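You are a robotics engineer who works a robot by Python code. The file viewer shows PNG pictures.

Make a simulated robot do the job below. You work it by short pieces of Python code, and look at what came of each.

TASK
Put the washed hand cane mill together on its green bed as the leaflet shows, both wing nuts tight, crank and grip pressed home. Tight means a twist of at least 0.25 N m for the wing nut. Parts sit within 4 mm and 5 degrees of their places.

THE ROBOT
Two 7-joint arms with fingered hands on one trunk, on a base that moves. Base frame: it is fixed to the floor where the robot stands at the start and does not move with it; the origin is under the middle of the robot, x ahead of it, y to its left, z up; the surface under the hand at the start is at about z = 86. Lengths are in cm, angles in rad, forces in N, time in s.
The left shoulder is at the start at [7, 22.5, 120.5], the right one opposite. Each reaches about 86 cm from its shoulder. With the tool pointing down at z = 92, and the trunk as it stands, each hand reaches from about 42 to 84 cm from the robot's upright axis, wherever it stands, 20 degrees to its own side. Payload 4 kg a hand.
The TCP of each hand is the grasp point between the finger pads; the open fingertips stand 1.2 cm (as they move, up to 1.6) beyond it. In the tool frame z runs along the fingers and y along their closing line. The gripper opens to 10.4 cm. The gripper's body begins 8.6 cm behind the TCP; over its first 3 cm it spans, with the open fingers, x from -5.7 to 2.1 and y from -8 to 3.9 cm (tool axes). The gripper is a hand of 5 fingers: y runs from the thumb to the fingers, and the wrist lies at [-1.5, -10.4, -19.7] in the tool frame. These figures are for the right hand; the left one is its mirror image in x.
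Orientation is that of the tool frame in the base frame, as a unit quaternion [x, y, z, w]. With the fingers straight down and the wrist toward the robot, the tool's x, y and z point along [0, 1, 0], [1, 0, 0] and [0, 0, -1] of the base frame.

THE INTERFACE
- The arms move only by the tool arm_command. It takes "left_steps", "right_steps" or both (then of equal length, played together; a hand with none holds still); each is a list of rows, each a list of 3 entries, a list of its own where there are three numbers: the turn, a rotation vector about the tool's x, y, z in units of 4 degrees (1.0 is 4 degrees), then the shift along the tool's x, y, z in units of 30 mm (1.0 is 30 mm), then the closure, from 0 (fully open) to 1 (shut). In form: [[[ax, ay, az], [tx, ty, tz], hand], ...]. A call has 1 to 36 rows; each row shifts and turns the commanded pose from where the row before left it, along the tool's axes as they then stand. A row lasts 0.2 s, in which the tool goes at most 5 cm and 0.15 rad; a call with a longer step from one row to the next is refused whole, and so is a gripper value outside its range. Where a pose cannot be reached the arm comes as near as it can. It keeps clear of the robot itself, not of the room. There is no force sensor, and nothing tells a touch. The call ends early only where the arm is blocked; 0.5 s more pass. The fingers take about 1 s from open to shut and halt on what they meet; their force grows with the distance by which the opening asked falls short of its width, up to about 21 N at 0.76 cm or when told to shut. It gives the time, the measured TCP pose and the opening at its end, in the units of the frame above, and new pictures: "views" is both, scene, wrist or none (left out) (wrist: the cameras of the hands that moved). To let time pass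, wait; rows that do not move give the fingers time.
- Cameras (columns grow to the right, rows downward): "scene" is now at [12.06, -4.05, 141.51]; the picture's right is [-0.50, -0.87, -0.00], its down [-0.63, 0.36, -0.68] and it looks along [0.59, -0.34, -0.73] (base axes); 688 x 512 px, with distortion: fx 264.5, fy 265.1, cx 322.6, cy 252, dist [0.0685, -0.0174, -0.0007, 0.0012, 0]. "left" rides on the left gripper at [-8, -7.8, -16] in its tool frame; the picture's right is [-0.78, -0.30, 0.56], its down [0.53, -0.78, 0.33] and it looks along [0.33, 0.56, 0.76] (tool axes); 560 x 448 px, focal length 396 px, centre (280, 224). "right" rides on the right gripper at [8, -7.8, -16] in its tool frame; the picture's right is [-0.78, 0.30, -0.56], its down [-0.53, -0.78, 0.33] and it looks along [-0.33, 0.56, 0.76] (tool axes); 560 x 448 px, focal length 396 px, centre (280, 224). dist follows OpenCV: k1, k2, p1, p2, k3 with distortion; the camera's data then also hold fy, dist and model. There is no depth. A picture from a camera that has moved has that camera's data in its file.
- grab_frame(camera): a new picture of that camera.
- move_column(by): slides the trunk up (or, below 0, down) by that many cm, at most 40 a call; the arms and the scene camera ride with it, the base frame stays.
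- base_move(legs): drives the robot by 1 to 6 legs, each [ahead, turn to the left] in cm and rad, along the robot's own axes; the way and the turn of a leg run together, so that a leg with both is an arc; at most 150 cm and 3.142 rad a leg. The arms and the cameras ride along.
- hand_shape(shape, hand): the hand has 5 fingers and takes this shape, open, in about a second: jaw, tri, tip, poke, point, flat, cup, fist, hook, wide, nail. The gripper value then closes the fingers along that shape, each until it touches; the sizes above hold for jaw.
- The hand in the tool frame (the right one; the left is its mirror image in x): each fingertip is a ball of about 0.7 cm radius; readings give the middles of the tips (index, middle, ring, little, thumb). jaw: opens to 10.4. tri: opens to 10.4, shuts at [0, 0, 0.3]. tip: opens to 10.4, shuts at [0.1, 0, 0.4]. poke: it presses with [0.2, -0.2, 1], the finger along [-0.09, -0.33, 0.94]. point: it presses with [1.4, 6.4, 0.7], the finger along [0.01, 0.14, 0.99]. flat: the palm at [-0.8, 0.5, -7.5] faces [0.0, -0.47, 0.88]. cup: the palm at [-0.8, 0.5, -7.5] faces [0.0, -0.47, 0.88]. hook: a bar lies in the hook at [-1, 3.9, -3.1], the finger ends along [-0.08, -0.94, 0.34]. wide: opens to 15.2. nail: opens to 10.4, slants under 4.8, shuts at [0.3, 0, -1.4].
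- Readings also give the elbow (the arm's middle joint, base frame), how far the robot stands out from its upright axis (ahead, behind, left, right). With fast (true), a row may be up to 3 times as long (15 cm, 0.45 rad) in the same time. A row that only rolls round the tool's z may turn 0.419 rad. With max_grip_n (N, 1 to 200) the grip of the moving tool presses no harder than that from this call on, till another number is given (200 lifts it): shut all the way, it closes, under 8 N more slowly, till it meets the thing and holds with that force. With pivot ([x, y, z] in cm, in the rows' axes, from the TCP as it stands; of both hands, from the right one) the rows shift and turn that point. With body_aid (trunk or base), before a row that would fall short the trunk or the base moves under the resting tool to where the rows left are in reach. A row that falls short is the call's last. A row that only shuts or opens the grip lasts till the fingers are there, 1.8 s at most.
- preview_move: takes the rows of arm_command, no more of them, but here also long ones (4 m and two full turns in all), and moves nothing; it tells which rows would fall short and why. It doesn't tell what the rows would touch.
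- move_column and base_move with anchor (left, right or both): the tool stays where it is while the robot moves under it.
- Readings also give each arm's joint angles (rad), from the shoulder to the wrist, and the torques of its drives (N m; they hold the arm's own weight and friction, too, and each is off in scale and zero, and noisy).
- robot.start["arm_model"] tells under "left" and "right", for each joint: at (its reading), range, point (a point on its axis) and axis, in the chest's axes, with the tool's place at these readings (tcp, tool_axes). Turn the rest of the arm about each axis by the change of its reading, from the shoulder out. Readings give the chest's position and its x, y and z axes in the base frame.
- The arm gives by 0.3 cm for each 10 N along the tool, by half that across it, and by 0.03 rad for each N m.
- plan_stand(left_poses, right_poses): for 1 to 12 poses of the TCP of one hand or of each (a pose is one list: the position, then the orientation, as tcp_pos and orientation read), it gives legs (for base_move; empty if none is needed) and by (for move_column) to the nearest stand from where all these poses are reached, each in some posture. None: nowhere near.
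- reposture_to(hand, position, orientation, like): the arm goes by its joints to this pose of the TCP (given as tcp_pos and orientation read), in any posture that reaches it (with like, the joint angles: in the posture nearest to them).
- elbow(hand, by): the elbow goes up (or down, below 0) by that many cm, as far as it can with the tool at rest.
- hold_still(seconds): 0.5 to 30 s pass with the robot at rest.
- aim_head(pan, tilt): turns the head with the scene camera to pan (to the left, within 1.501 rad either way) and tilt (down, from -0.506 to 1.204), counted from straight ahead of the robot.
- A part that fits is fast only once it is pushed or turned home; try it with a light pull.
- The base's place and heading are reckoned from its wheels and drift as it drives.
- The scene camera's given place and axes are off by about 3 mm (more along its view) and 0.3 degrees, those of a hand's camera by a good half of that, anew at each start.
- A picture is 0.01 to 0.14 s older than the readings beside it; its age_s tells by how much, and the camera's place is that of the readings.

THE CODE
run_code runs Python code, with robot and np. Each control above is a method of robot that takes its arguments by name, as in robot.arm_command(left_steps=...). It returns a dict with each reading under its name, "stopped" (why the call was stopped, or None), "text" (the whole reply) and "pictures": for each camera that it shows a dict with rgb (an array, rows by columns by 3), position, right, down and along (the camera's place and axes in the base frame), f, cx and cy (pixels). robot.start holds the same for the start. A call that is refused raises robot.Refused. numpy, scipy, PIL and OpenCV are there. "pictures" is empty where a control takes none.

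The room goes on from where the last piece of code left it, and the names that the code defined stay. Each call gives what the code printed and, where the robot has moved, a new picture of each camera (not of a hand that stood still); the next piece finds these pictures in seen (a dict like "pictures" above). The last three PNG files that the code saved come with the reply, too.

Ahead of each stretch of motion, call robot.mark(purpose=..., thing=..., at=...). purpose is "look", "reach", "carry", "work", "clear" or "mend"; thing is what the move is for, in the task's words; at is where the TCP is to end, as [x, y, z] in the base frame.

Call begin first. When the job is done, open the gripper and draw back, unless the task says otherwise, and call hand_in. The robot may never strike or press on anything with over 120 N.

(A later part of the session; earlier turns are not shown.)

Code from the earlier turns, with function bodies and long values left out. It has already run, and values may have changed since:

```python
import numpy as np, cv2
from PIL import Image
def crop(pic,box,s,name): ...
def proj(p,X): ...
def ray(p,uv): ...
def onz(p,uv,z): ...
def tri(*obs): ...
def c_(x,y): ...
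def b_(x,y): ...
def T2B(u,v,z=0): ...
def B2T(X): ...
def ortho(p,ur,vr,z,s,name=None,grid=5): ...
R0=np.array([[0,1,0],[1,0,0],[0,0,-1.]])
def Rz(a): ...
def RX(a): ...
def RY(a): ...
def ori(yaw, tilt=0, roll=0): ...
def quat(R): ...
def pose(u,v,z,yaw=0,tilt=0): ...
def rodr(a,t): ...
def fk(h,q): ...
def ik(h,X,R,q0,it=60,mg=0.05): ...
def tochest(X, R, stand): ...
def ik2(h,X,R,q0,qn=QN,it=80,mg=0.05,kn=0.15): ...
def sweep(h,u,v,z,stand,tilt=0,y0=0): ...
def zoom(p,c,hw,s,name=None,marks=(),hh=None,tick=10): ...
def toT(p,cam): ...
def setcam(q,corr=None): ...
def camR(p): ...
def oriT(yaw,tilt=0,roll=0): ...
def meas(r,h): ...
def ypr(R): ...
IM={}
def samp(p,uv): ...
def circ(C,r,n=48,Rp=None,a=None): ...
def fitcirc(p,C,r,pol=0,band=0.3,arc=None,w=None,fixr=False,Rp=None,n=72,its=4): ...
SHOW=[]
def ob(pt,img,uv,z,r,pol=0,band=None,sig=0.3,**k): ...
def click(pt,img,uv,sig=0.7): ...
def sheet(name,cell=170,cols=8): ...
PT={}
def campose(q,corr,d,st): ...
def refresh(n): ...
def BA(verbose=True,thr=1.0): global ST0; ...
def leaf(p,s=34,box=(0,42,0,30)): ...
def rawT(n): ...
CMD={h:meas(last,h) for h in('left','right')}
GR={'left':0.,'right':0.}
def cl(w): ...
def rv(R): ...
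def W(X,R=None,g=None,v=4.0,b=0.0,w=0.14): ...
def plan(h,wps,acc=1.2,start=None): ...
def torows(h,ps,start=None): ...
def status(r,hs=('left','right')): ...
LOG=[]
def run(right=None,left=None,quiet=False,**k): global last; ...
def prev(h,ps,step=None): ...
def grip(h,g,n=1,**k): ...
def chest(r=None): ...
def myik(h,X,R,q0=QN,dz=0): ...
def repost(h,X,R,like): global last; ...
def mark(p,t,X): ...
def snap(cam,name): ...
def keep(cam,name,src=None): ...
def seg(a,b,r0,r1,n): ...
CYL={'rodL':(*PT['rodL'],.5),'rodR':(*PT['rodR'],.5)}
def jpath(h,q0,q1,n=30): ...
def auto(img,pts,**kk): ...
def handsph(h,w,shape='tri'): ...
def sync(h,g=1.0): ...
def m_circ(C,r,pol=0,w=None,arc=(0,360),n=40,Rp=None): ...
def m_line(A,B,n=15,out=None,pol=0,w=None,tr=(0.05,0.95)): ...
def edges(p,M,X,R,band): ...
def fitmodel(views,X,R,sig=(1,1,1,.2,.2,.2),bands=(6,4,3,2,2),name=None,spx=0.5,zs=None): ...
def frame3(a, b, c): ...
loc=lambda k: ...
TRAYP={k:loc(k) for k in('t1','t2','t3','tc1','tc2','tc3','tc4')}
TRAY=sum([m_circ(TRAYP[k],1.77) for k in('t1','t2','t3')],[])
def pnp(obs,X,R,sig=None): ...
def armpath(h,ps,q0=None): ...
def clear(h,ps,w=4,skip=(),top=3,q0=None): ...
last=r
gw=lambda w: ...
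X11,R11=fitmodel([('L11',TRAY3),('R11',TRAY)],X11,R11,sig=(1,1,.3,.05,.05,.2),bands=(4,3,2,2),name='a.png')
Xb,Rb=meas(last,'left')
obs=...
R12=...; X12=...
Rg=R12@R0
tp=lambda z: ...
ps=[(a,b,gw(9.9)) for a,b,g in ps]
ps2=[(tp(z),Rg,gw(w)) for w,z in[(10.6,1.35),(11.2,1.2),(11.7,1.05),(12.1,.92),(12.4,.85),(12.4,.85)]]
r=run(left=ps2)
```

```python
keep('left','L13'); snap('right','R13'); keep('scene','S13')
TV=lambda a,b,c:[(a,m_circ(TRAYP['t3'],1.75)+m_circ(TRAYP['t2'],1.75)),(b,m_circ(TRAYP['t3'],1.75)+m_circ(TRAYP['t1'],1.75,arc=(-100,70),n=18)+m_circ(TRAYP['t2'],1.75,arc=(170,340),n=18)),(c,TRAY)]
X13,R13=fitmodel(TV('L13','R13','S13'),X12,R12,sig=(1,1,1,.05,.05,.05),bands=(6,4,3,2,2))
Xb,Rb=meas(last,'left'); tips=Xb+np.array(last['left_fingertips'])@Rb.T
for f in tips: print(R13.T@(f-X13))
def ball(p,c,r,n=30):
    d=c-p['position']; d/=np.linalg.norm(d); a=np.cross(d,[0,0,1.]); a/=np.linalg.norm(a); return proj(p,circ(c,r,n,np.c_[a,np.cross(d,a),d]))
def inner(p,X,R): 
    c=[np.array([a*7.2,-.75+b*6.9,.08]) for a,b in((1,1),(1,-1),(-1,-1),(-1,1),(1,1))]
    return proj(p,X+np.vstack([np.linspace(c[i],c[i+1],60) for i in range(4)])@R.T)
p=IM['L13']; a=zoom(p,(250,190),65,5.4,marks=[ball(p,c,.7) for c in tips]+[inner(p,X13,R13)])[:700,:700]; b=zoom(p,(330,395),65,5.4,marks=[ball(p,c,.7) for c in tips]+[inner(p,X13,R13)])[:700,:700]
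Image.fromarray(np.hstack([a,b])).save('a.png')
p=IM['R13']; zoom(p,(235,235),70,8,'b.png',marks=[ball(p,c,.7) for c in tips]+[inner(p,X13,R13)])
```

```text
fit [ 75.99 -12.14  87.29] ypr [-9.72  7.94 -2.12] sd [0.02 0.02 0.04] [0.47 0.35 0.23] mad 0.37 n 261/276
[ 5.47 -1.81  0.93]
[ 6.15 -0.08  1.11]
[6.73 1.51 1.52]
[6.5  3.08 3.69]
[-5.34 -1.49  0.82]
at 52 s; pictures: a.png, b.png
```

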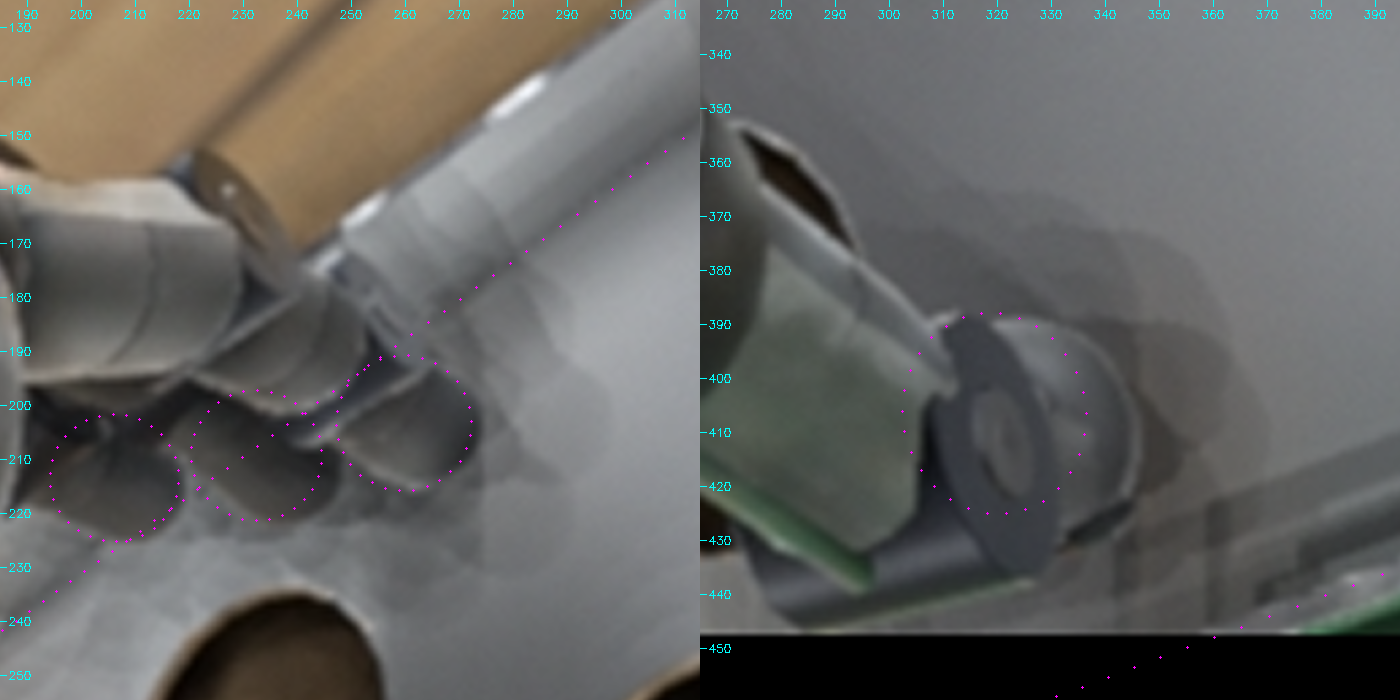

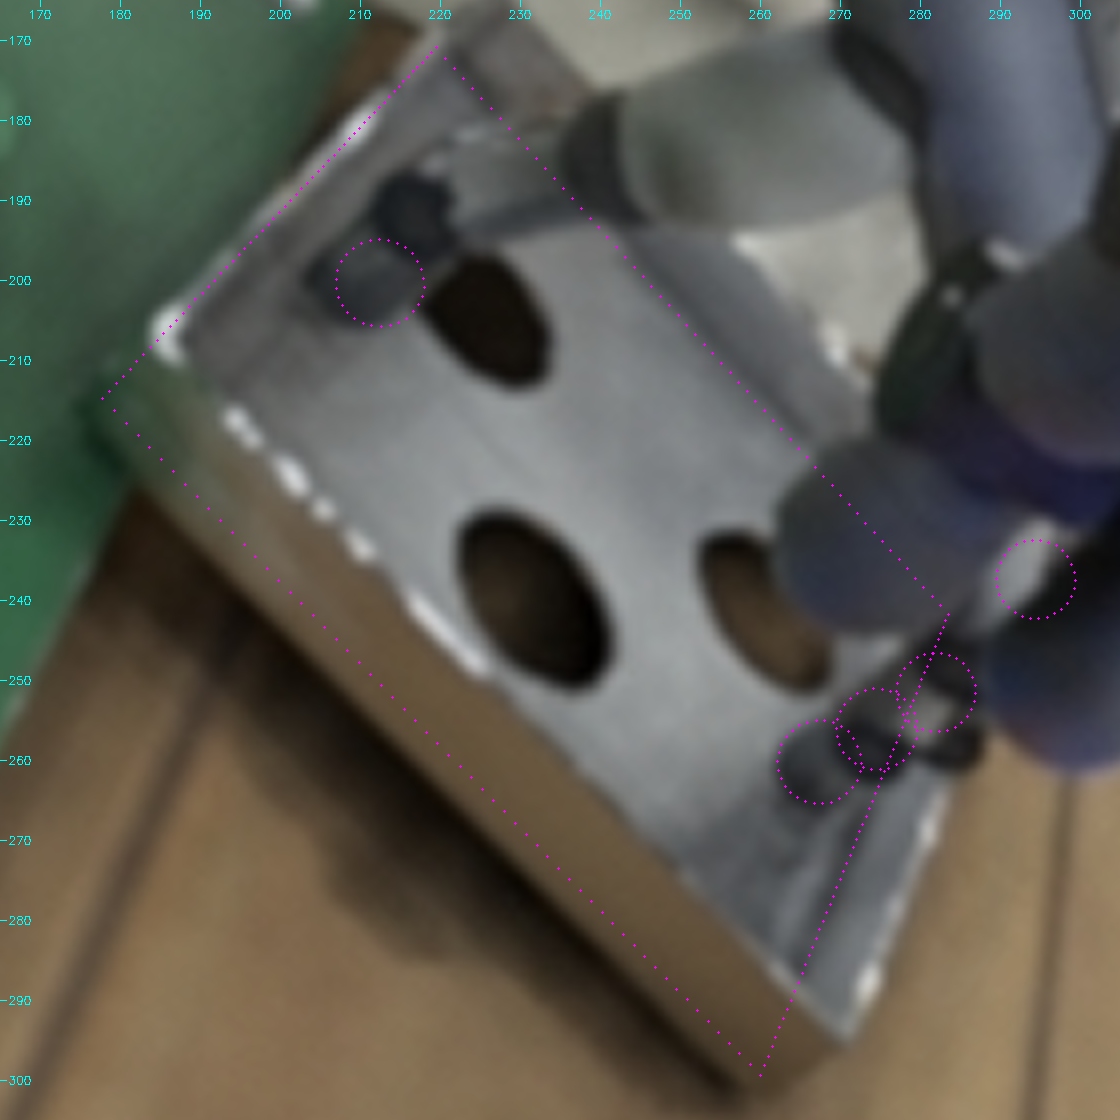

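```python
X0=CMD['left'][0]
r=run(left=[(X0+[0,0,z],Rg,gw(12.4)) for z in(.15,.3,.4,.5,.5,.5)]); print(r['left_fingertips'],r['left_joint torques'])
r=run(left=[(X0+[0,0,z],Rg,gw(12.4)) for z in(.7,.95,1.2,1.4)]); print(r['left_fingertips'],r['left_joint torques'])
snap('left','L14'); snap('right','R14'); snap('scene','S14')
X14,R14=fitmodel(TV('L14','R14','S14'),X13+[0,0,.7],R13,sig=(1,1,1,.05,.05,.05),bands=(10,6,4,3,2,2),name='a.png')
Xb,Rb=meas(last,'left'); tips=Xb+np.array(last['left_fingertips'])@Rb.T
for f in tips: print(R14.T@(f-X14))
```

```text
left X [ 75.79 -13.4   88.75] ypr [-8.24 -6.99 -1.53] err [-0.15  0.11  0.04] [ 0.02 -0.29  0.02] w 11.17 q [ 1.14  0.21 -1.25  1.31  0.78 -1.25  0.74]
t 54.1 chest [ 14.57 -21.71 120.62] stopped None
[[-0.6, 6.47, -0.18], [1.12, 6.5, -0.14], [2.75, 6.87, -0.43], [4.3, 6.71, -2.61], [0.27, -6.6, -0.14]] [12.02, -0.53, 8.23, 5.48, -0.17, 0.65, 0.13]
left X [ 75.98 -13.54  89.58] ypr [-8.3  -7.14 -1.58] err [ 0.03 -0.04 -0.03] [-0.01 -0.13 -0.04] w 13.18 q [ 1.16  0.21 -1.24  1.31  0.79 -1.27  0.74]
t 56.7 chest [ 14.58 -21.7  120.62] stopped None
[[-0.57, 7.0, -0.32], [1.04, 7.11, -0.17], [2.78, 7.05, -0.58], [4.3, 6.71, -2.61], [-0.24, -7.26, -0.6]] [12.78, -1.45, 8.25, 4.9, -0.23, 0.71, -0.01]
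fit [ 76.44 -11.49  87.55] ypr [-11.57   5.59   0.23] sd [0.05 0.05 0.08] [0.92 0.61 0.48] mad 0.78 n 158/276
[ 6.8  -2.26  2.17]
[ 6.81 -0.65  1.96]
[6.66 1.1  2.3 ]
[6.28 2.67 4.29]
[-7.45 -2.72  2.83]
at 57 s; pictures: scene, left, a.png
```

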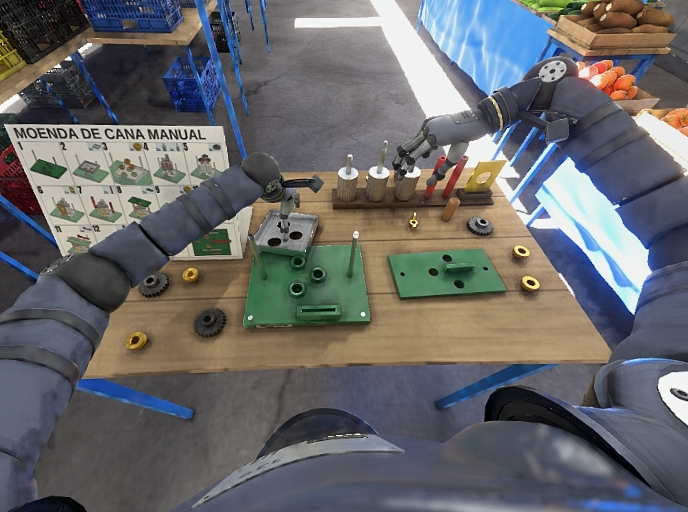

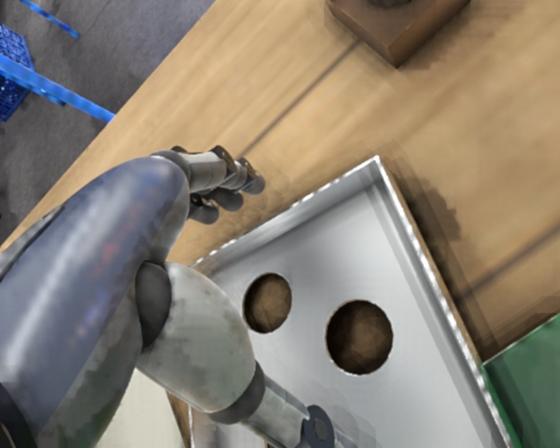

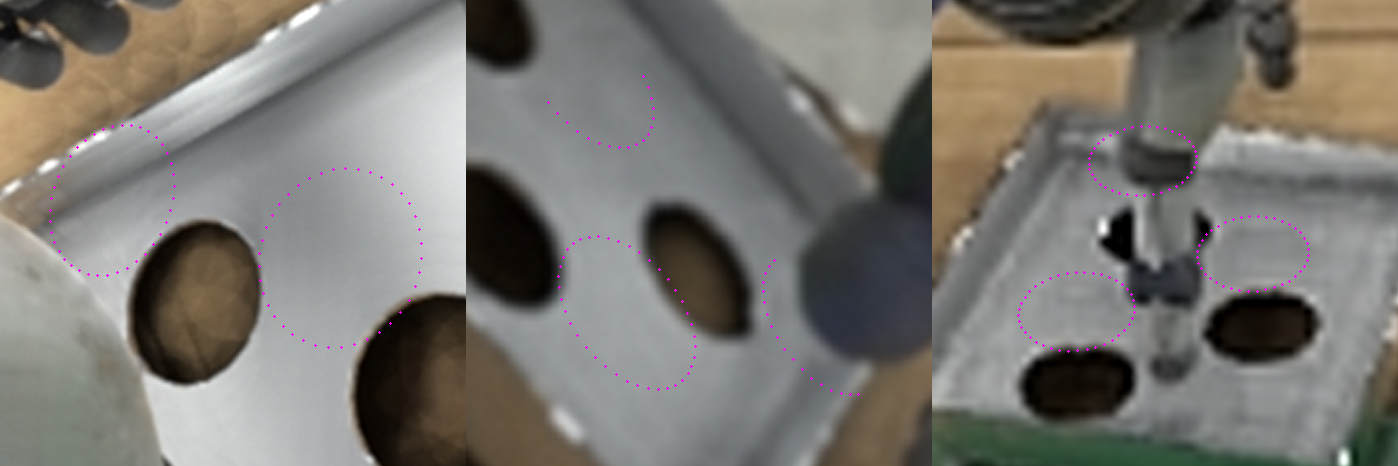

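```python
X14,R14=pnp([('L14',TRAYP[k],uv) for k,uv in [('t3',(360,337)),('t2',(267.5,303)),('tc3',(378,157))]]+[('S14',TRAYP[k],uv) for k,uv in [('t3',(295.5,235.5)),('t1',(274.5,242.5))]],X13,R13)
TV=lambda a,b,c:[(a,m_circ(TRAYP['t3'],1.75)+m_circ(TRAYP['t2'],1.75)),(b,TRAY),(c,TRAY)]
X14,R14=fitmodel(TV('L14','R14','S14'),X14,R14,sig=(1,1,1,.05,.05,.05),bands=(5,4,3,2,2),name='a.png')
for f in tips: print(R14.T@(f-X14))
for k in TRAYP: print(k,X14+R14@TRAYP[k],(X14+R14@(TRAYP[k]*[1,1,0]+[0,0,-.2])))
zoom(IM['R14'],(170,190),120,5,'b.png')
zoom(IM['S14'],(305,270),75,8,'c.png',hh=62)
```

```text
pnp res 1.0
fit [ 73.34 -11.76  87.49] ypr [-14.13   7.99  -2.45] sd [0.01 0.02 0.03] [0.43 0.3  0.18] mad 0.37 n 306/320
[ 9.69 -1.06  2.88]
[9.64 0.55 2.74]
[9.4  2.27 3.15]
[8.87 3.75 5.17]
[-4.54 -2.16  2.9 ]
t1 [70.18 -9.35 87.94] [70.15 -9.35 87.74]
t2 [ 77.26 -11.13  86.91] [ 77.23 -11.13  86.72]
t3 [ 72.59 -14.79  87.63] [ 72.57 -14.79  87.43]
tc1 [68.   -3.89 90.16] [67.69 -3.91 88.06]
tc2 [82.27 -7.25 88.09] [81.96 -7.26 85.99]
tc3 [ 78.9  -21.15  88.69] [ 78.59 -21.16  86.59]
tc4 [ 64.69 -17.54  90.75] [ 64.38 -17.56  88.65]
at 57 s; pictures: a.png, b.png, c.png
```

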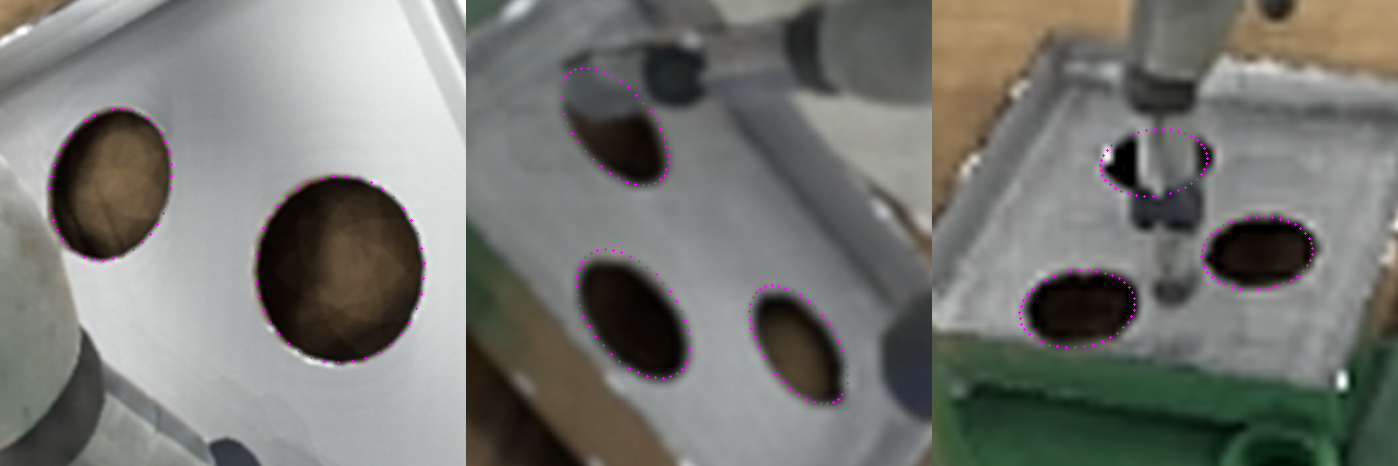

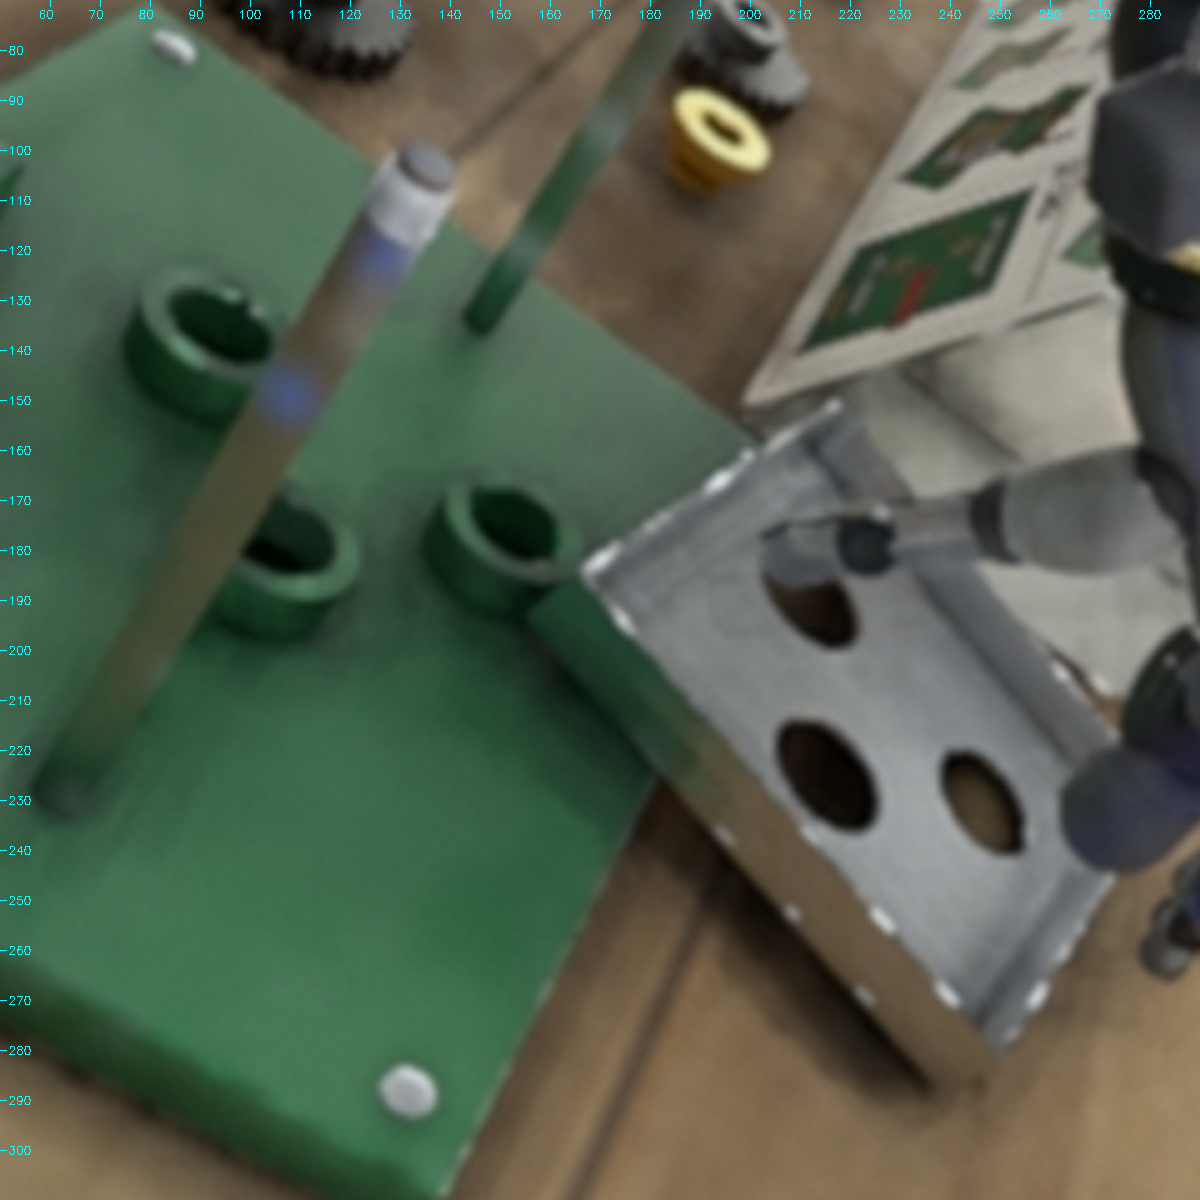

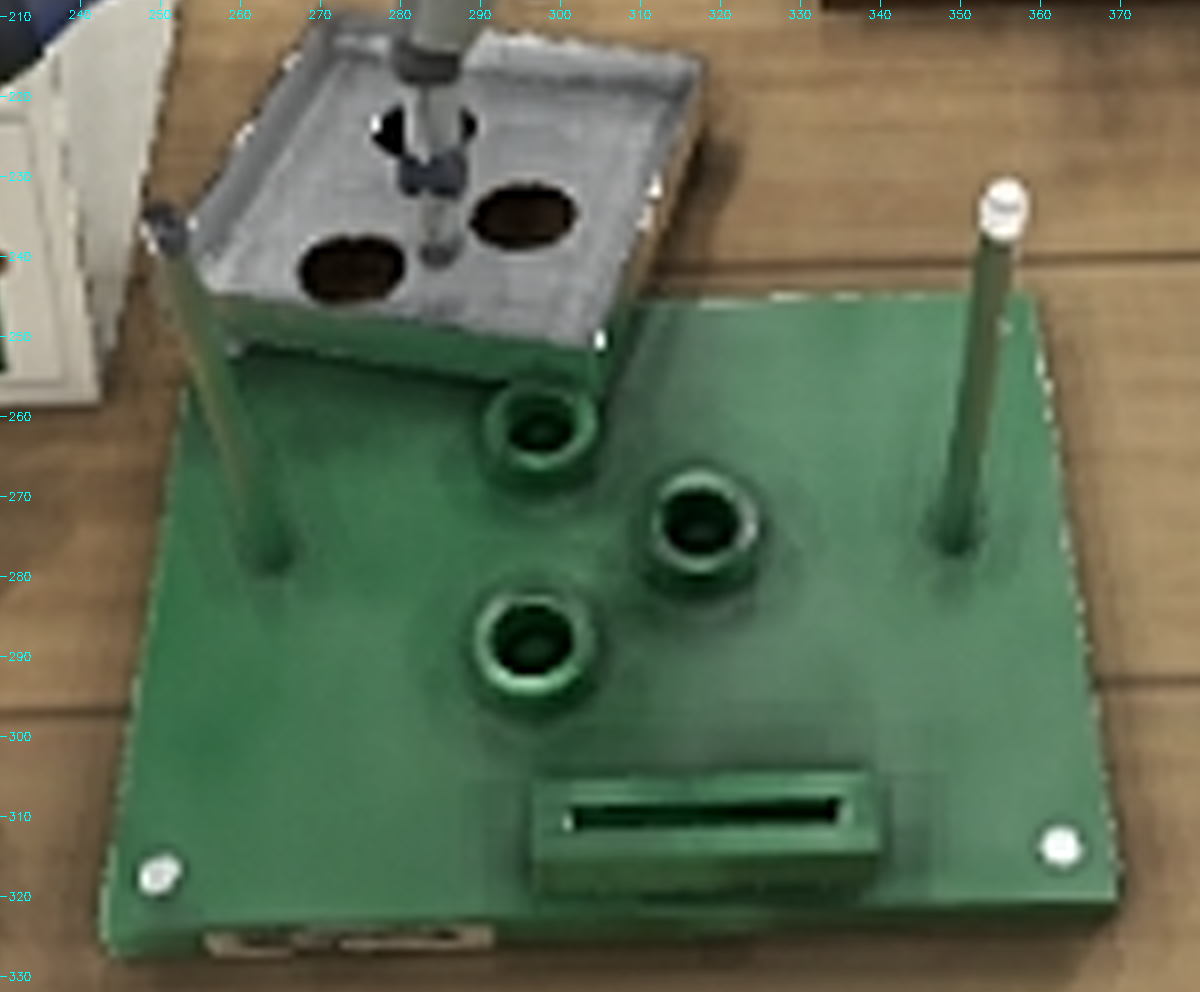

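```python
auto('R14',['sBR','sFL','bF']); SHOW.clear()
for k in('rodL','rodR'): CYL[k]=(*PT[k],.45)
print('slot',[onz(IM['S14'],uv,90).round(2) for uv in[(296.5,305.5),(339.5,304),(296.5,314.5),(340,313)]],[onz(IM['R14'],uv,90).round(2) for uv in[(54,103),(35,89)]])
print(tri((IM['S14'],(296.5,305.5)),(IM['R9'],(54.5,103))),tri((IM['S14'],(296.5,314.5)),(IM['R9'],(35,89))))
XT=(PT['bB']+PT['bF']+PT['bR'])/3; d=PT['bB']-PT['bF']; RT=Rz(np.arctan2(d[1],d[0])); XT[2]=88.1; print(XT,np.degrees(np.arctan2(d[1],d[0])))
for k,b in(('t1','bF'),('t2','bB'),('t3','bR')): print((XT+RT@TRAYP[k]-PT[b])[:2])
for y in(3.0,3.5,4.0):
  for yaw,tilt,roll in[(0,8,0),(0,0,0),(-8,8,0),(0,8,-6),(0,8,6),(-8,4,0),(8,8,0)]:
    Rl=oriT(yaw,tilt,roll); pl=np.array([-7.3,y,1.45])
    a=clear('left',[(X14+R14@pl,R14@Rl)],3,top=2); b=clear('left',[(XT+RT@pl,RT@Rl)],3,top=1)
    print(y,(yaw,tilt,roll),a[0],a[1],'|',b[0],b[1],b[2])
pr=np.array([4.8,-7.7,1.45]); Rr_=oriT(90,8)
print(clear('right',[(X14+R14@pr,R14@Rr_)],3)); print(clear('right',[(XT+RT@pr,RT@Rr_)],3))
```

```text
sBR      R14  [ 67.38 -30.06  88.14] r 0.519 mad 0.006 n 72 [131.74 288.22]
sFL      R14  [49.57 -6.15 88.14] r 0.485 mad 0.021 n 72 [84.94 79.07]
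bF       R14  [ 55.59 -15.96  89.34] r 1.066 mad 0.030 n 72 [ 94.26 135.15]
slot [array([ 51.07, -16.18,  90.  ]), array([ 51.19, -25.26,  90.  ]), array([ 49.07, -16.26,  90.  ]), array([ 49.18, -25.23,  90.  ])] [array([ 50.8 , -16.15,  90.  ]), array([ 48.65, -16.02,  90.  ])]
(array([ 50.97, -16.22,  90.12]), [[0.1, 0.2], [0.5, -0.0]]) (array([ 48.88, -16.32,  90.28]), [[0.2, 0.3], [0.8, 0.0]])
[ 59.37 -17.54  88.1 ] 0.22408418351026027
[ 0.04 -0.01]
[-0.01 -0.01]
[-0.03  0.02]
3.0 (0, 8, 0) [('leaflet', (0.8, 0, [4, 2, -5])), ('rodL', (1.0, 0, [2, -7, -15]))] IK ok | [('rodL', (4.4, 0, [4, 2, -8]))] IK ok [0.89, 0.42, -1.51, 2.33, 0.14, -1.79, 1.44]
3.0 (0, 0, 0) [('leaflet', (0.4, 0, [4, 2, -8])), ('rodL', (2.0, 0, [2, -7, -15]))] IK ok | [('rodL', (3.3, 0, [4, 2, -8]))] IK ok [0.93, 0.41, -1.44, 2.28, 0.36, -1.79, 1.42]
3.0 (-8, 8, 0) [('leaflet', (0.8, 0, [4, 2, -8])), ('rodL', (2.1, 0, [2, -6, -13]))] IK ok | [('rodL', (4.0, 0, [4, 2, -8]))] IK ok [0.88, 0.49, -1.49, 2.35, 0.17, -1.65, 1.33]
3.0 (0, 8, -6) [('leaflet', (0.1, 0, [4, 2, -8])), ('rodL', (2.4, 0, [2, -6, -13]))] IK ok | [('rodL', (4.1, 0, [4, 2, -8]))] IK ok [0.83, 0.5, -1.46, 2.36, 0.13, -1.67, 1.45]
3.0 (0, 8, 6) [('rodL', (-0.4, 0, [2, -7, -15])), ('leaflet', (1.2, 0, [4, 2, -4]))] IK ok | [('rodL', (4.8, 0, [4, 2, -4]))] IK ok [0.93, 0.35, -1.56, 2.29, 0.16, -1.91, 1.43]
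3.0 (-8, 4, 0) [('leaflet', (0.7, 0, [4, 2, -8])), ('rodL', (2.4, 0, [2, -6, -13]))] IK ok | [('rodL', (3.5, 0, [4, 2, -8]))] IK ok [0.91, 0.48, -1.46, 2.33, 0.28, -1.67, 1.31]
3.0 (8, 8, 0) [('rodL', (-0.2, 0, [2, -7, -15])), ('leaflet', (0.5, 0, [4, 2, -4]))] IK ok | [('rodL', (4.7, 0, [1, 4, -3]))] IK ok [0.89, 0.36, -1.52, 2.3, 0.13, -1.93, 1.55]
3.5 (0, 8, 0) [('leaflet', (0.3, 0, [4, 2, -5])), ('rodL', (1.5, 0, [2, -7, -15]))] IK ok | [('rodL', (4.2, 0, [4, 2, -8]))] IK ok [0.89, 0.44, -1.5, 2.34, 0.14, -1.79, 1.44]
3.5 (0, 0, 0) [('leaflet', (-0.1, 0, [4, 2, -8])), ('rodL', (2.4, 0, [2, -7, -15]))] IK ok | [('rodL', (3.1, 0, [4, 2, -8]))] IK ok [0.92, 0.43, -1.43, 2.29, 0.36, -1.78, 1.42]
3.5 (-8, 8, 0) [('leaflet', (0.4, 0, [4, 2, -8])), ('rodL', (2.0, 0, [-8, -8, -17]))] IK ok | [('rodL', (3.8, 0, [4, 2, -8]))] IK ok [0.88, 0.51, -1.48, 2.36, 0.17, -1.64, 1.32]
3.5 (0, 8, -6) [('leaflet', (-0.3, 0, [4, 2, -6])), ('rodL', (2.2, 0, [-8, -8, -17]))] IK ok | [('rodL', (4.0, 0, [4, 2, -8]))] IK ok [0.83, 0.51, -1.45, 2.37, 0.14, -1.66, 1.45]
3.5 (0, 8, 6) [('rodL', (0.0, 0, [2, -7, -15])), ('leaflet', (0.7, 0, [4, 2, -4]))] IK ok | [('rodL', (4.6, 0, [4, 2, -8]))] IK ok [0.93, 0.37, -1.55, 2.3, 0.16, -1.9, 1.43]
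3.5 (-8, 4, 0) [('leaflet', (0.2, 0, [4, 2, -8])), ('rodL', (2.3, 0, [-8, -8, -17]))] IK ok | [('rodL', (3.3, 0, [4, 2, -8]))] IK ok [0.9, 0.49, -1.45, 2.34, 0.28, -1.66, 1.31]
3.5 (8, 8, 0) [('leaflet', (0.0, 0, [4, 2, -4])), ('rodL', (0.3, 0, [2, -7, -15]))] IK ok | [('rodL', (4.4, 0, [1, 4, -3]))] IK ok [0.89, 0.37, -1.52, 2.31, 0.13, -1.92, 1.55]
4.0 (0, 8, 0) [('leaflet', (-0.2, 0, [4, 2, -5])), ('rodL', (1.9, 0, [2, -7, -15]))] IK ok | [('rodL', (4.1, 0, [4, 2, -8]))] IK ok [0.88, 0.46, -1.5, 2.35, 0.14, -1.78, 1.43]
4.0 (0, 0, 0) [('leaflet', (-0.5, 0, [4, 2, -8])), ('rodL', (2.8, 0, [2, -7, -15]))] IK ok | [('rodL', (2.9, 0, [4, 2, -8]))] IK ok [0.92, 0.45, -1.43, 2.3, 0.36, -1.78, 1.41]
4.0 (-8, 8, 0) [('leaflet', (-0.0, 0, [4, 1, -4])), ('rodL', (1.8, 0, [-8, -8, -17]))] IK ok | [('rodL', (3.6, 0, [4, 2, -8]))] IK ok [0.88, 0.53, -1.48, 2.37, 0.18, -1.63, 1.32]
4.0 (0, 8, -6) [('leaflet', (-0.7, 0, [4, 2, -6])), ('rodL', (2.0, 0, [-8, -8, -17]))] IK ok | [('rodL', (3.9, 0, [4, 2, -8]))] IK ok [0.83, 0.53, -1.45, 2.37, 0.14, -1.65, 1.44]
4.0 (0, 8, 6) [('leaflet', (0.2, 0, [4, 2, -4])), ('rodL', (0.5, 0, [2, -7, -15]))] IK ok | [('rodL', (4.4, 0, [4, 2, -8]))] IK ok [0.93, 0.38, -1.55, 2.31, 0.15, -1.89, 1.42]
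4.0 (-8, 4, 0) [('leaflet', (-0.3, 0, [4, 2, -8])), ('rodL', (2.0, 0, [-8, -8, -17]))] IK ok | [('rodL', (3.1, 0, [4, 2, -8]))] IK ok [0.9, 0.51, -1.45, 2.34, 0.29, -1.65, 1.3]
4.0 (8, 8, 0) [('leaflet', (-0.4, 0, [4, 2, -4])), ('rodL', (0.8, 0, [2, -7, -15]))] IK ok | [('rodL', (4.0, 0, [1, 4, -3]))] IK ok [0.89, 0.39, -1.51, 2.32, 0.13, -1.91, 1.55]
([('r1', (3.7, 0, [-4, -4, -12])), ('r1t', (5.0, 0, [-4, -4, -12])), ('rodR', (5.8, 0, [8, -8, -17]))], 'IK ok', [1.09, 0.55, -1.16, 1.23, 1.69, -1.02, -0.66], 'elbow', [54.0, -54.0, 108.0])
([('rodR', (2.0, 0, [0, -1, -10])), ('rodL', (12.7, 0, [1, 4, -3])), ('r1', (15.1, 0, [-4, -1, -10]))], 'IK ok', [0.92, 0.88, -1.12, 1.81, 1.66, -0.95, -0.73], 'elbow', [48.0, -63.0, 108.0])
at 57 s; pictures: none, as the robot has not moved
```

```python
pl=np.array([-7.3,2.4,1.45]); Rl=oriT(-6,8); XLg=X14+R14@pl; RLg=R14@Rl; print(XLg,ypr(RLg))
sync('left',0.5)
mark('mend','tray',XLg)
ps=plan('left',[W(CMD['left'][0]+[0,0,3],g=gw(11.5),v=2,b=2),W([73,-11,97],RLg,g=gw(10.4))]); print(clear('left',ps,11)); run(left=ps,quiet=True)
r=robot.hand_shape(shape='tri',hand='left'); last=r; GR['left']=0
ps=plan('left',[W(XLg+[0.5,0,5.5],RLg,cl(3.2),v=2,b=2),W(XLg+[0,0,2.6],RLg,cl(3),v=1.2)]); print(clear('left',ps,5)); r=run(left=ps); print(r['left_fingertips'])
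```

```text
[67.11 -7.65 89.84] [-19.72   0.29  -3.25]
([('leaflet', (3.9, 5, [4, 0, -9])), ('rodL', (4.0, 0, 'arm')), ('rodR', (10.0, 0, [-8, -8, -17]))], 'IK ok', [1.18, 0.41, -1.16, 1.63, 0.9, -1.25, 0.61], 'elbow', [44.0, 18.0, 109.0])
([('rodL', (1.8, 6, [2, -6, -13])), ('leaflet', (1.8, 6, [4, 2, -4])), ('rodR', (14.3, 0, [-8, -8, -17]))], 'IK ok', [1.03, 0.59, -1.16, 1.86, 0.82, -1.21, 0.67], 'elbow', [39.0, 22.0, 107.0])
left X [67.16 -7.68 92.65] ypr [-19.64   0.2   -3.32] err [ 0.05 -0.03  0.21] [-0.04  0.11  0.09] w 2.87 q [ 1.04  0.59 -1.17  1.86  0.83 -1.21  0.67]
t 61.4 chest [ 14.48 -21.67 120.51] stopped None
[[-0.92, 1.9, 0.32], [0.83, 1.94, 0.38], [2.56, -0.71, -5.56], [3.72, -0.8, -6.39], [-0.06, -1.86, 0.21]]
at 61 s; pictures: scene, left
```

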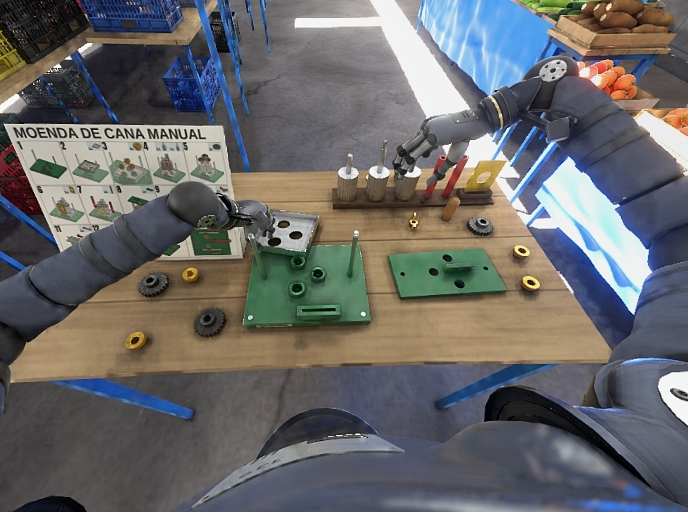

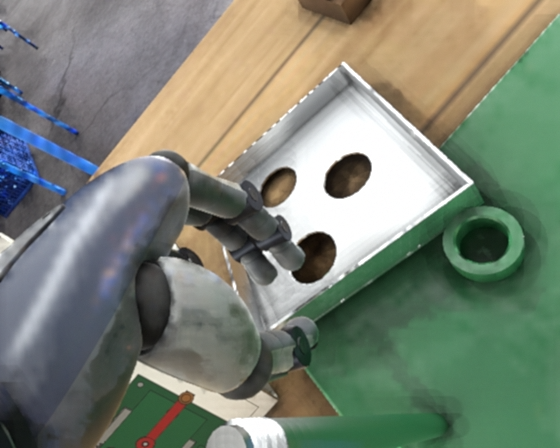

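```python
keep('left','L15'); snap('right','R15'); keep('scene','S15')
auto('L15',['bB']); auto('R15',['sBR','sFL','bF']); 
f=fitcirc(IM['L15'],PT['bB'],1.6,0,.25); print('boss outer',f['C'],f['r']); SHOW.clear()
X15,R15=fitmodel([('L15',TRAY),('R15',TRAY),('S15',TRAY)],X14,R14,sig=(1,1,1,.05,.05,.05),bands=(5,4,3,2,2),name='a.png')
def showhand(n,h,w,c,hw,s,name=None):
    X,R=meas(last,h); sp=handsph(h,w); return zoom(IM[n],c,hw,s,name,marks=[ball(IM[n],X+R@a[:3],a[3],24) for a in sp[::2]])
zoom(IM['R15'],(220,120),120,5,'b.png')
showhand('R15','left',3,(220,120),120,5,'c.png');
```

```text
bB       L15  [ 63.02 -15.99  89.34] r 1.132 mad 0.015 n 70 [481.07 239.89]
sBR      R15  [ 67.4  -30.06  88.14] r 0.525 mad 0.009 n 72 [131.79 288.57]
sFL      R15  [49.54 -6.19 88.14] r 0.525 mad 0.034 n 72 [84.59 79.17]
bF       R15  [ 55.62 -15.98  89.34] r 1.051 mad 0.019 n 72 [ 94.38 135.56]
boss outer [ 63.06 -16.02  89.34] 1.7223923561005285
fit [ 73.47 -11.95  87.48] ypr [-14.24   8.4   -2.88] sd [0.02 0.01 0.03] [0.36 0.22 0.2 ] mad 0.32 n 352/360
at 61 s; pictures: a.png, b.png, c.png
```

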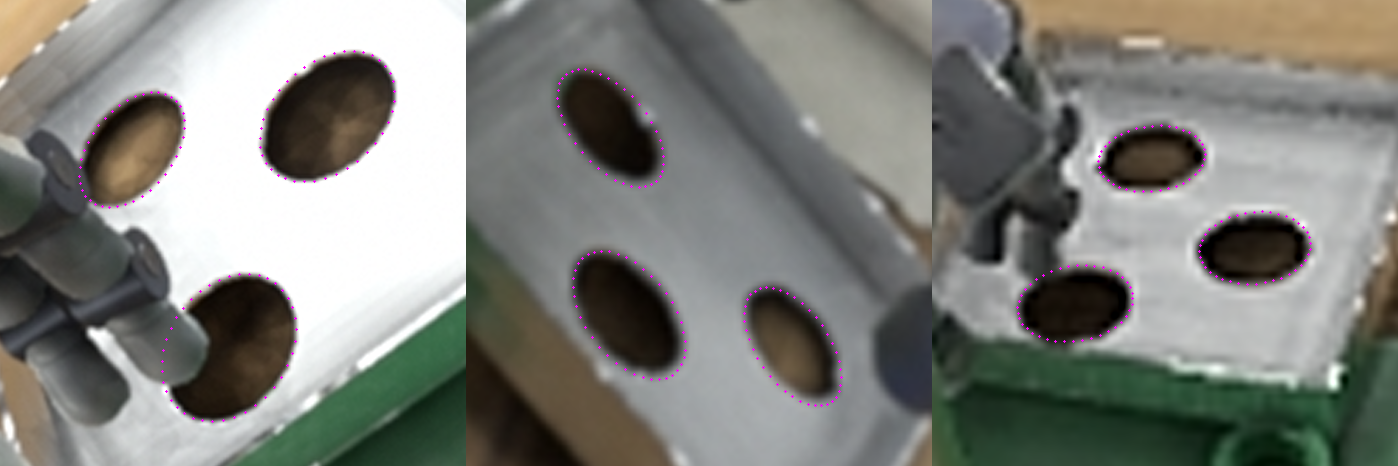

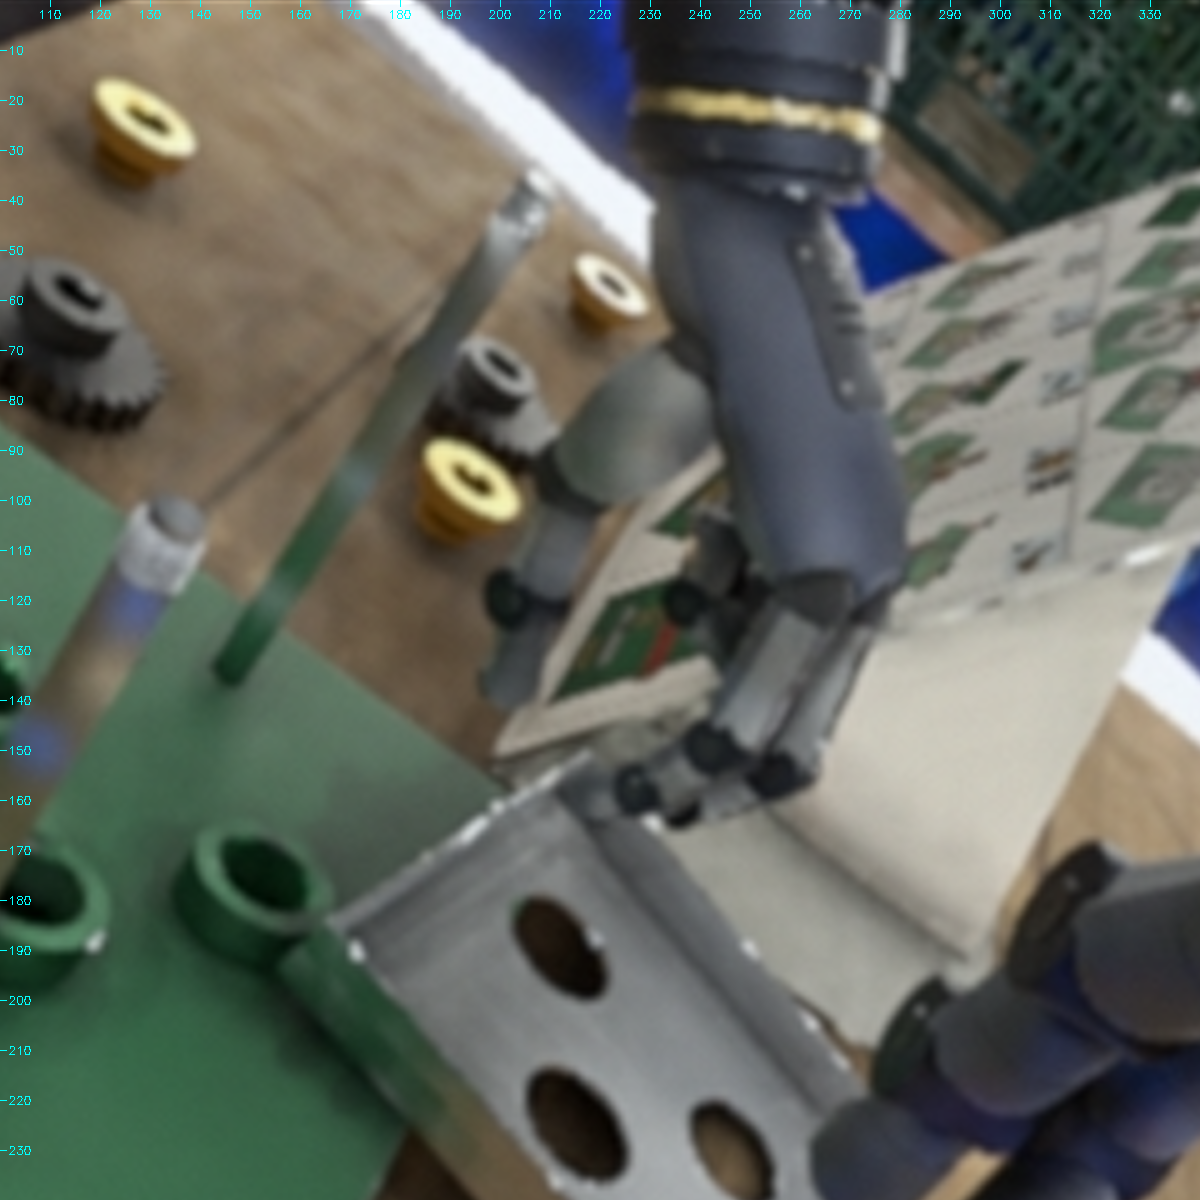

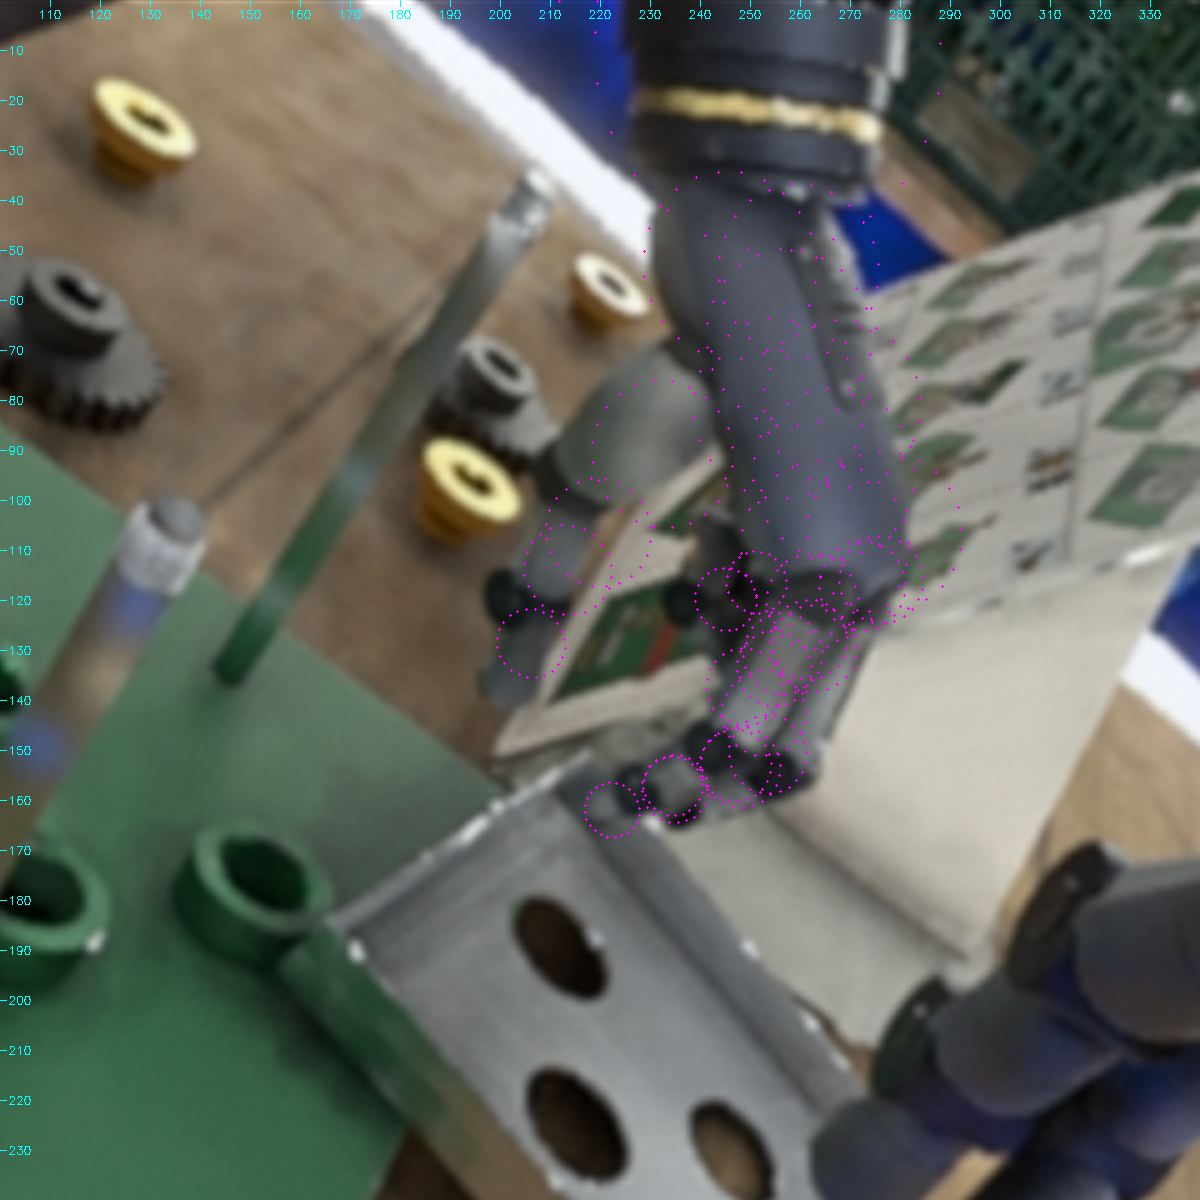

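```python
sync('left',0.7); sync('right',0.7)
XLg=X15+R15@pl; RLg=R15@Rl; pr=np.array([4.7,-7.7,1.45]); Rr_=oriT(90,8); XRg=X15+R15@pr; RRg=R15@Rr_; print(XRg,ypr(RRg))
psl=plan('left',[W(XLg,RLg,cl(2.6),v=.8)])
psr=plan('right',[W([75,-26,103],RRg,cl(3),b=7),W(XRg+[0,0,7],RRg,b=3),W(XRg+[0,0,2.6],RRg,v=1.5)])
print(clear('right',psr,3)); prev('right',psr)
mark('reach','tray',XRg); r=run(right=psr,left=psl)
```

```text
[ 76.36 -20.54  88.61] [75.02  5.06  8.43]
([('r1t', (4.9, 11, [-4, -4, -12])), ('r1', (5.1, 11, [-4, -3, -11])), ('r2t', (6.7, 11, [-2, -10, -20]))], 'IK ok', [1.13, 0.55, -1.14, 1.25, 1.69, -1.07, -0.62], 'elbow', [54.0, -54.0, 109.0])
right 12 rows: ['every row is in reach']
right X [ 76.14 -20.53  91.2 ] ypr [75.14  5.    8.59] err [-0.22  0.01 -0.01] [-0.02  0.17  0.13] w 2.94 q [ 1.12  0.56 -1.13  1.26  1.68 -1.08 -0.61]
left X [67.32 -7.79 89.72] ypr [-19.86  -0.23  -3.76] err [ 0.06  0.04 -0.14] [ 0.01  0.17 -0.1 ] w 2.65 q [ 0.99  0.58 -1.19  1.82  0.79 -1.16  0.66]
t 64.3 chest [ 14.59 -21.72 120.57] stopped None
at 64 s; pictures: scene, right, left
```

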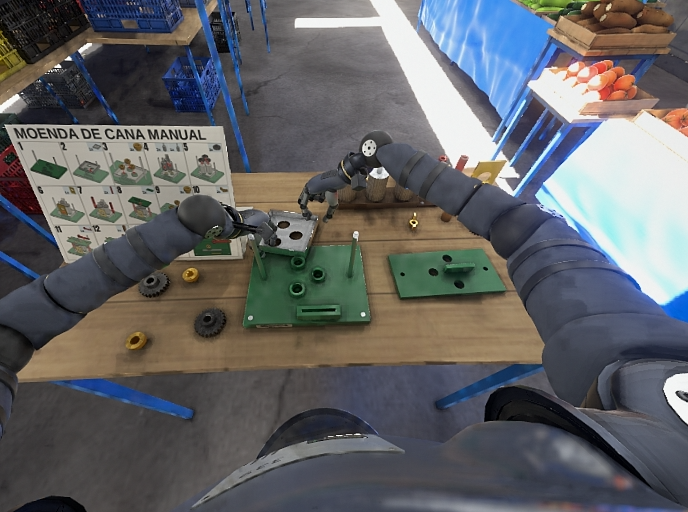

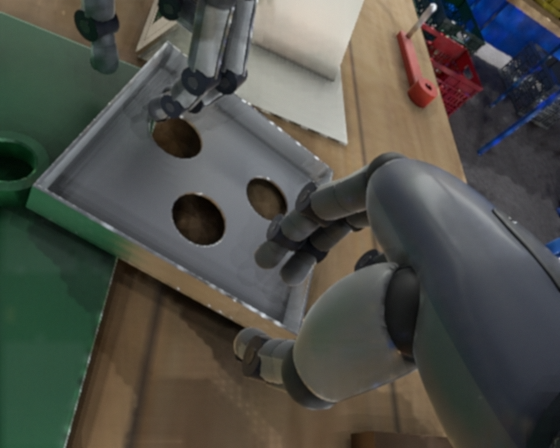

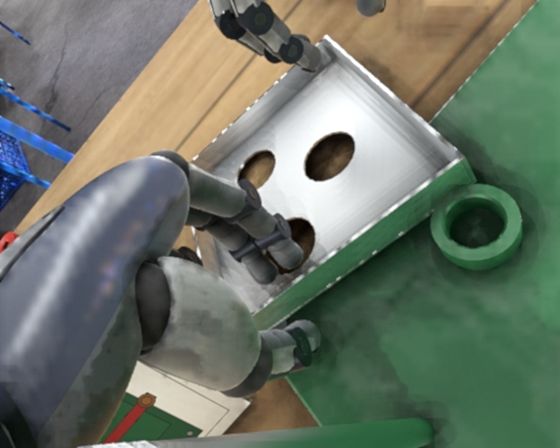

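```python
keep('left','L16'); keep('right','R16'); keep('scene','S16'); auto('L16',['bB']); SHOW.clear()
X16,R16=fitmodel([('L16',m_circ(TRAYP['t3'],1.75)+m_circ(TRAYP['t2'],1.75)),('R16',TRAY)],X15,R15,sig=(1,1,1,.05,.05,.05),bands=(5,4,3,2,2))
sync('right',0.7); sync('left',0.7)
XRg=X16+R16@pr; RRg=R16@Rr_; XLg=X16+R16@pl; print(XLg,CMD['left'][0])
r=run(right=plan('right',[W(XRg,RRg,cl(2.4),v=.8)]))
r=run(right=[(*CMD['right'],1.0)],left=[(*CMD['left'],1.0)]); print(r['right_fingertips'],r['left_fingertips'])
snap('left','L17'); snap('right','R17')
X17,R17=fitmodel([('L17',m_circ(TRAYP['t3'],1.75)+m_circ(TRAYP['t2'],1.75)),('R17',TRAY)],X16,R16,sig=(1,1,1,.05,.05,.05),bands=(10,6,4,3,2,2),name='a.png')
```

```text
bB       L16  [ 62.89 -15.88  89.34] r 1.144 mad 0.020 n 72 [473.89 221.81]
fit [ 73.34 -11.85  87.44] ypr [-13.98   8.17  -2.21] sd [0.01 0.01 0.02] [0.33 0.23 0.19] mad 0.25 n 166/200
[67.11 -7.77 89.82] [67.3  -7.8  89.76]
right X [ 76.13 -20.57  88.6 ] ypr [75.11  5.58  8.32] err [-0.12 -0.13  0.09] [-0.11  0.14 -0.08] w 2.37 q [ 1.07  0.54 -1.12  1.23  1.67 -1.04 -0.66]
t 65.5 chest [ 14.58 -21.71 120.57] stopped None
right X [ 76.28 -20.41  88.34] ypr [74.96  5.57  8.33] err [ 0.03  0.03 -0.17] [-0.12  0.15 -0.23] w 0.01 q [ 1.07  0.54 -1.12  1.23  1.67 -1.03 -0.66]
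left X [67.25 -7.79 89.73] ypr [-19.86  -0.23  -3.76] err [-0.05  0.01 -0.03] [ 0.    0.05 -0.03] w 0.0 q [ 0.99  0.58 -1.19  1.82  0.79 -1.16  0.66]
t 67.2 chest [ 14.62 -21.65 120.61] stopped None
[[1.28, 0.33, 0.4], [-1.35, 0.24, 0.29], [-2.51, -0.67, -6.03], [-3.68, -0.76, -6.62], [0.14, -0.8, 0.31]] [[-0.76, 0.6, 0.45], [1.44, 0.39, 0.3], [2.47, -0.76, -5.97], [3.61, -0.78, -6.62], [-0.03, -0.62, 0.23]]
fit [ 73.46 -12.12  87.32] ypr [-14.99   8.92  -1.28] sd [0.02 0.01 0.02] [0.36 0.22 0.21] mad 0.41 n 156/200
at 67 s; pictures: scene, right, left, a.png
```

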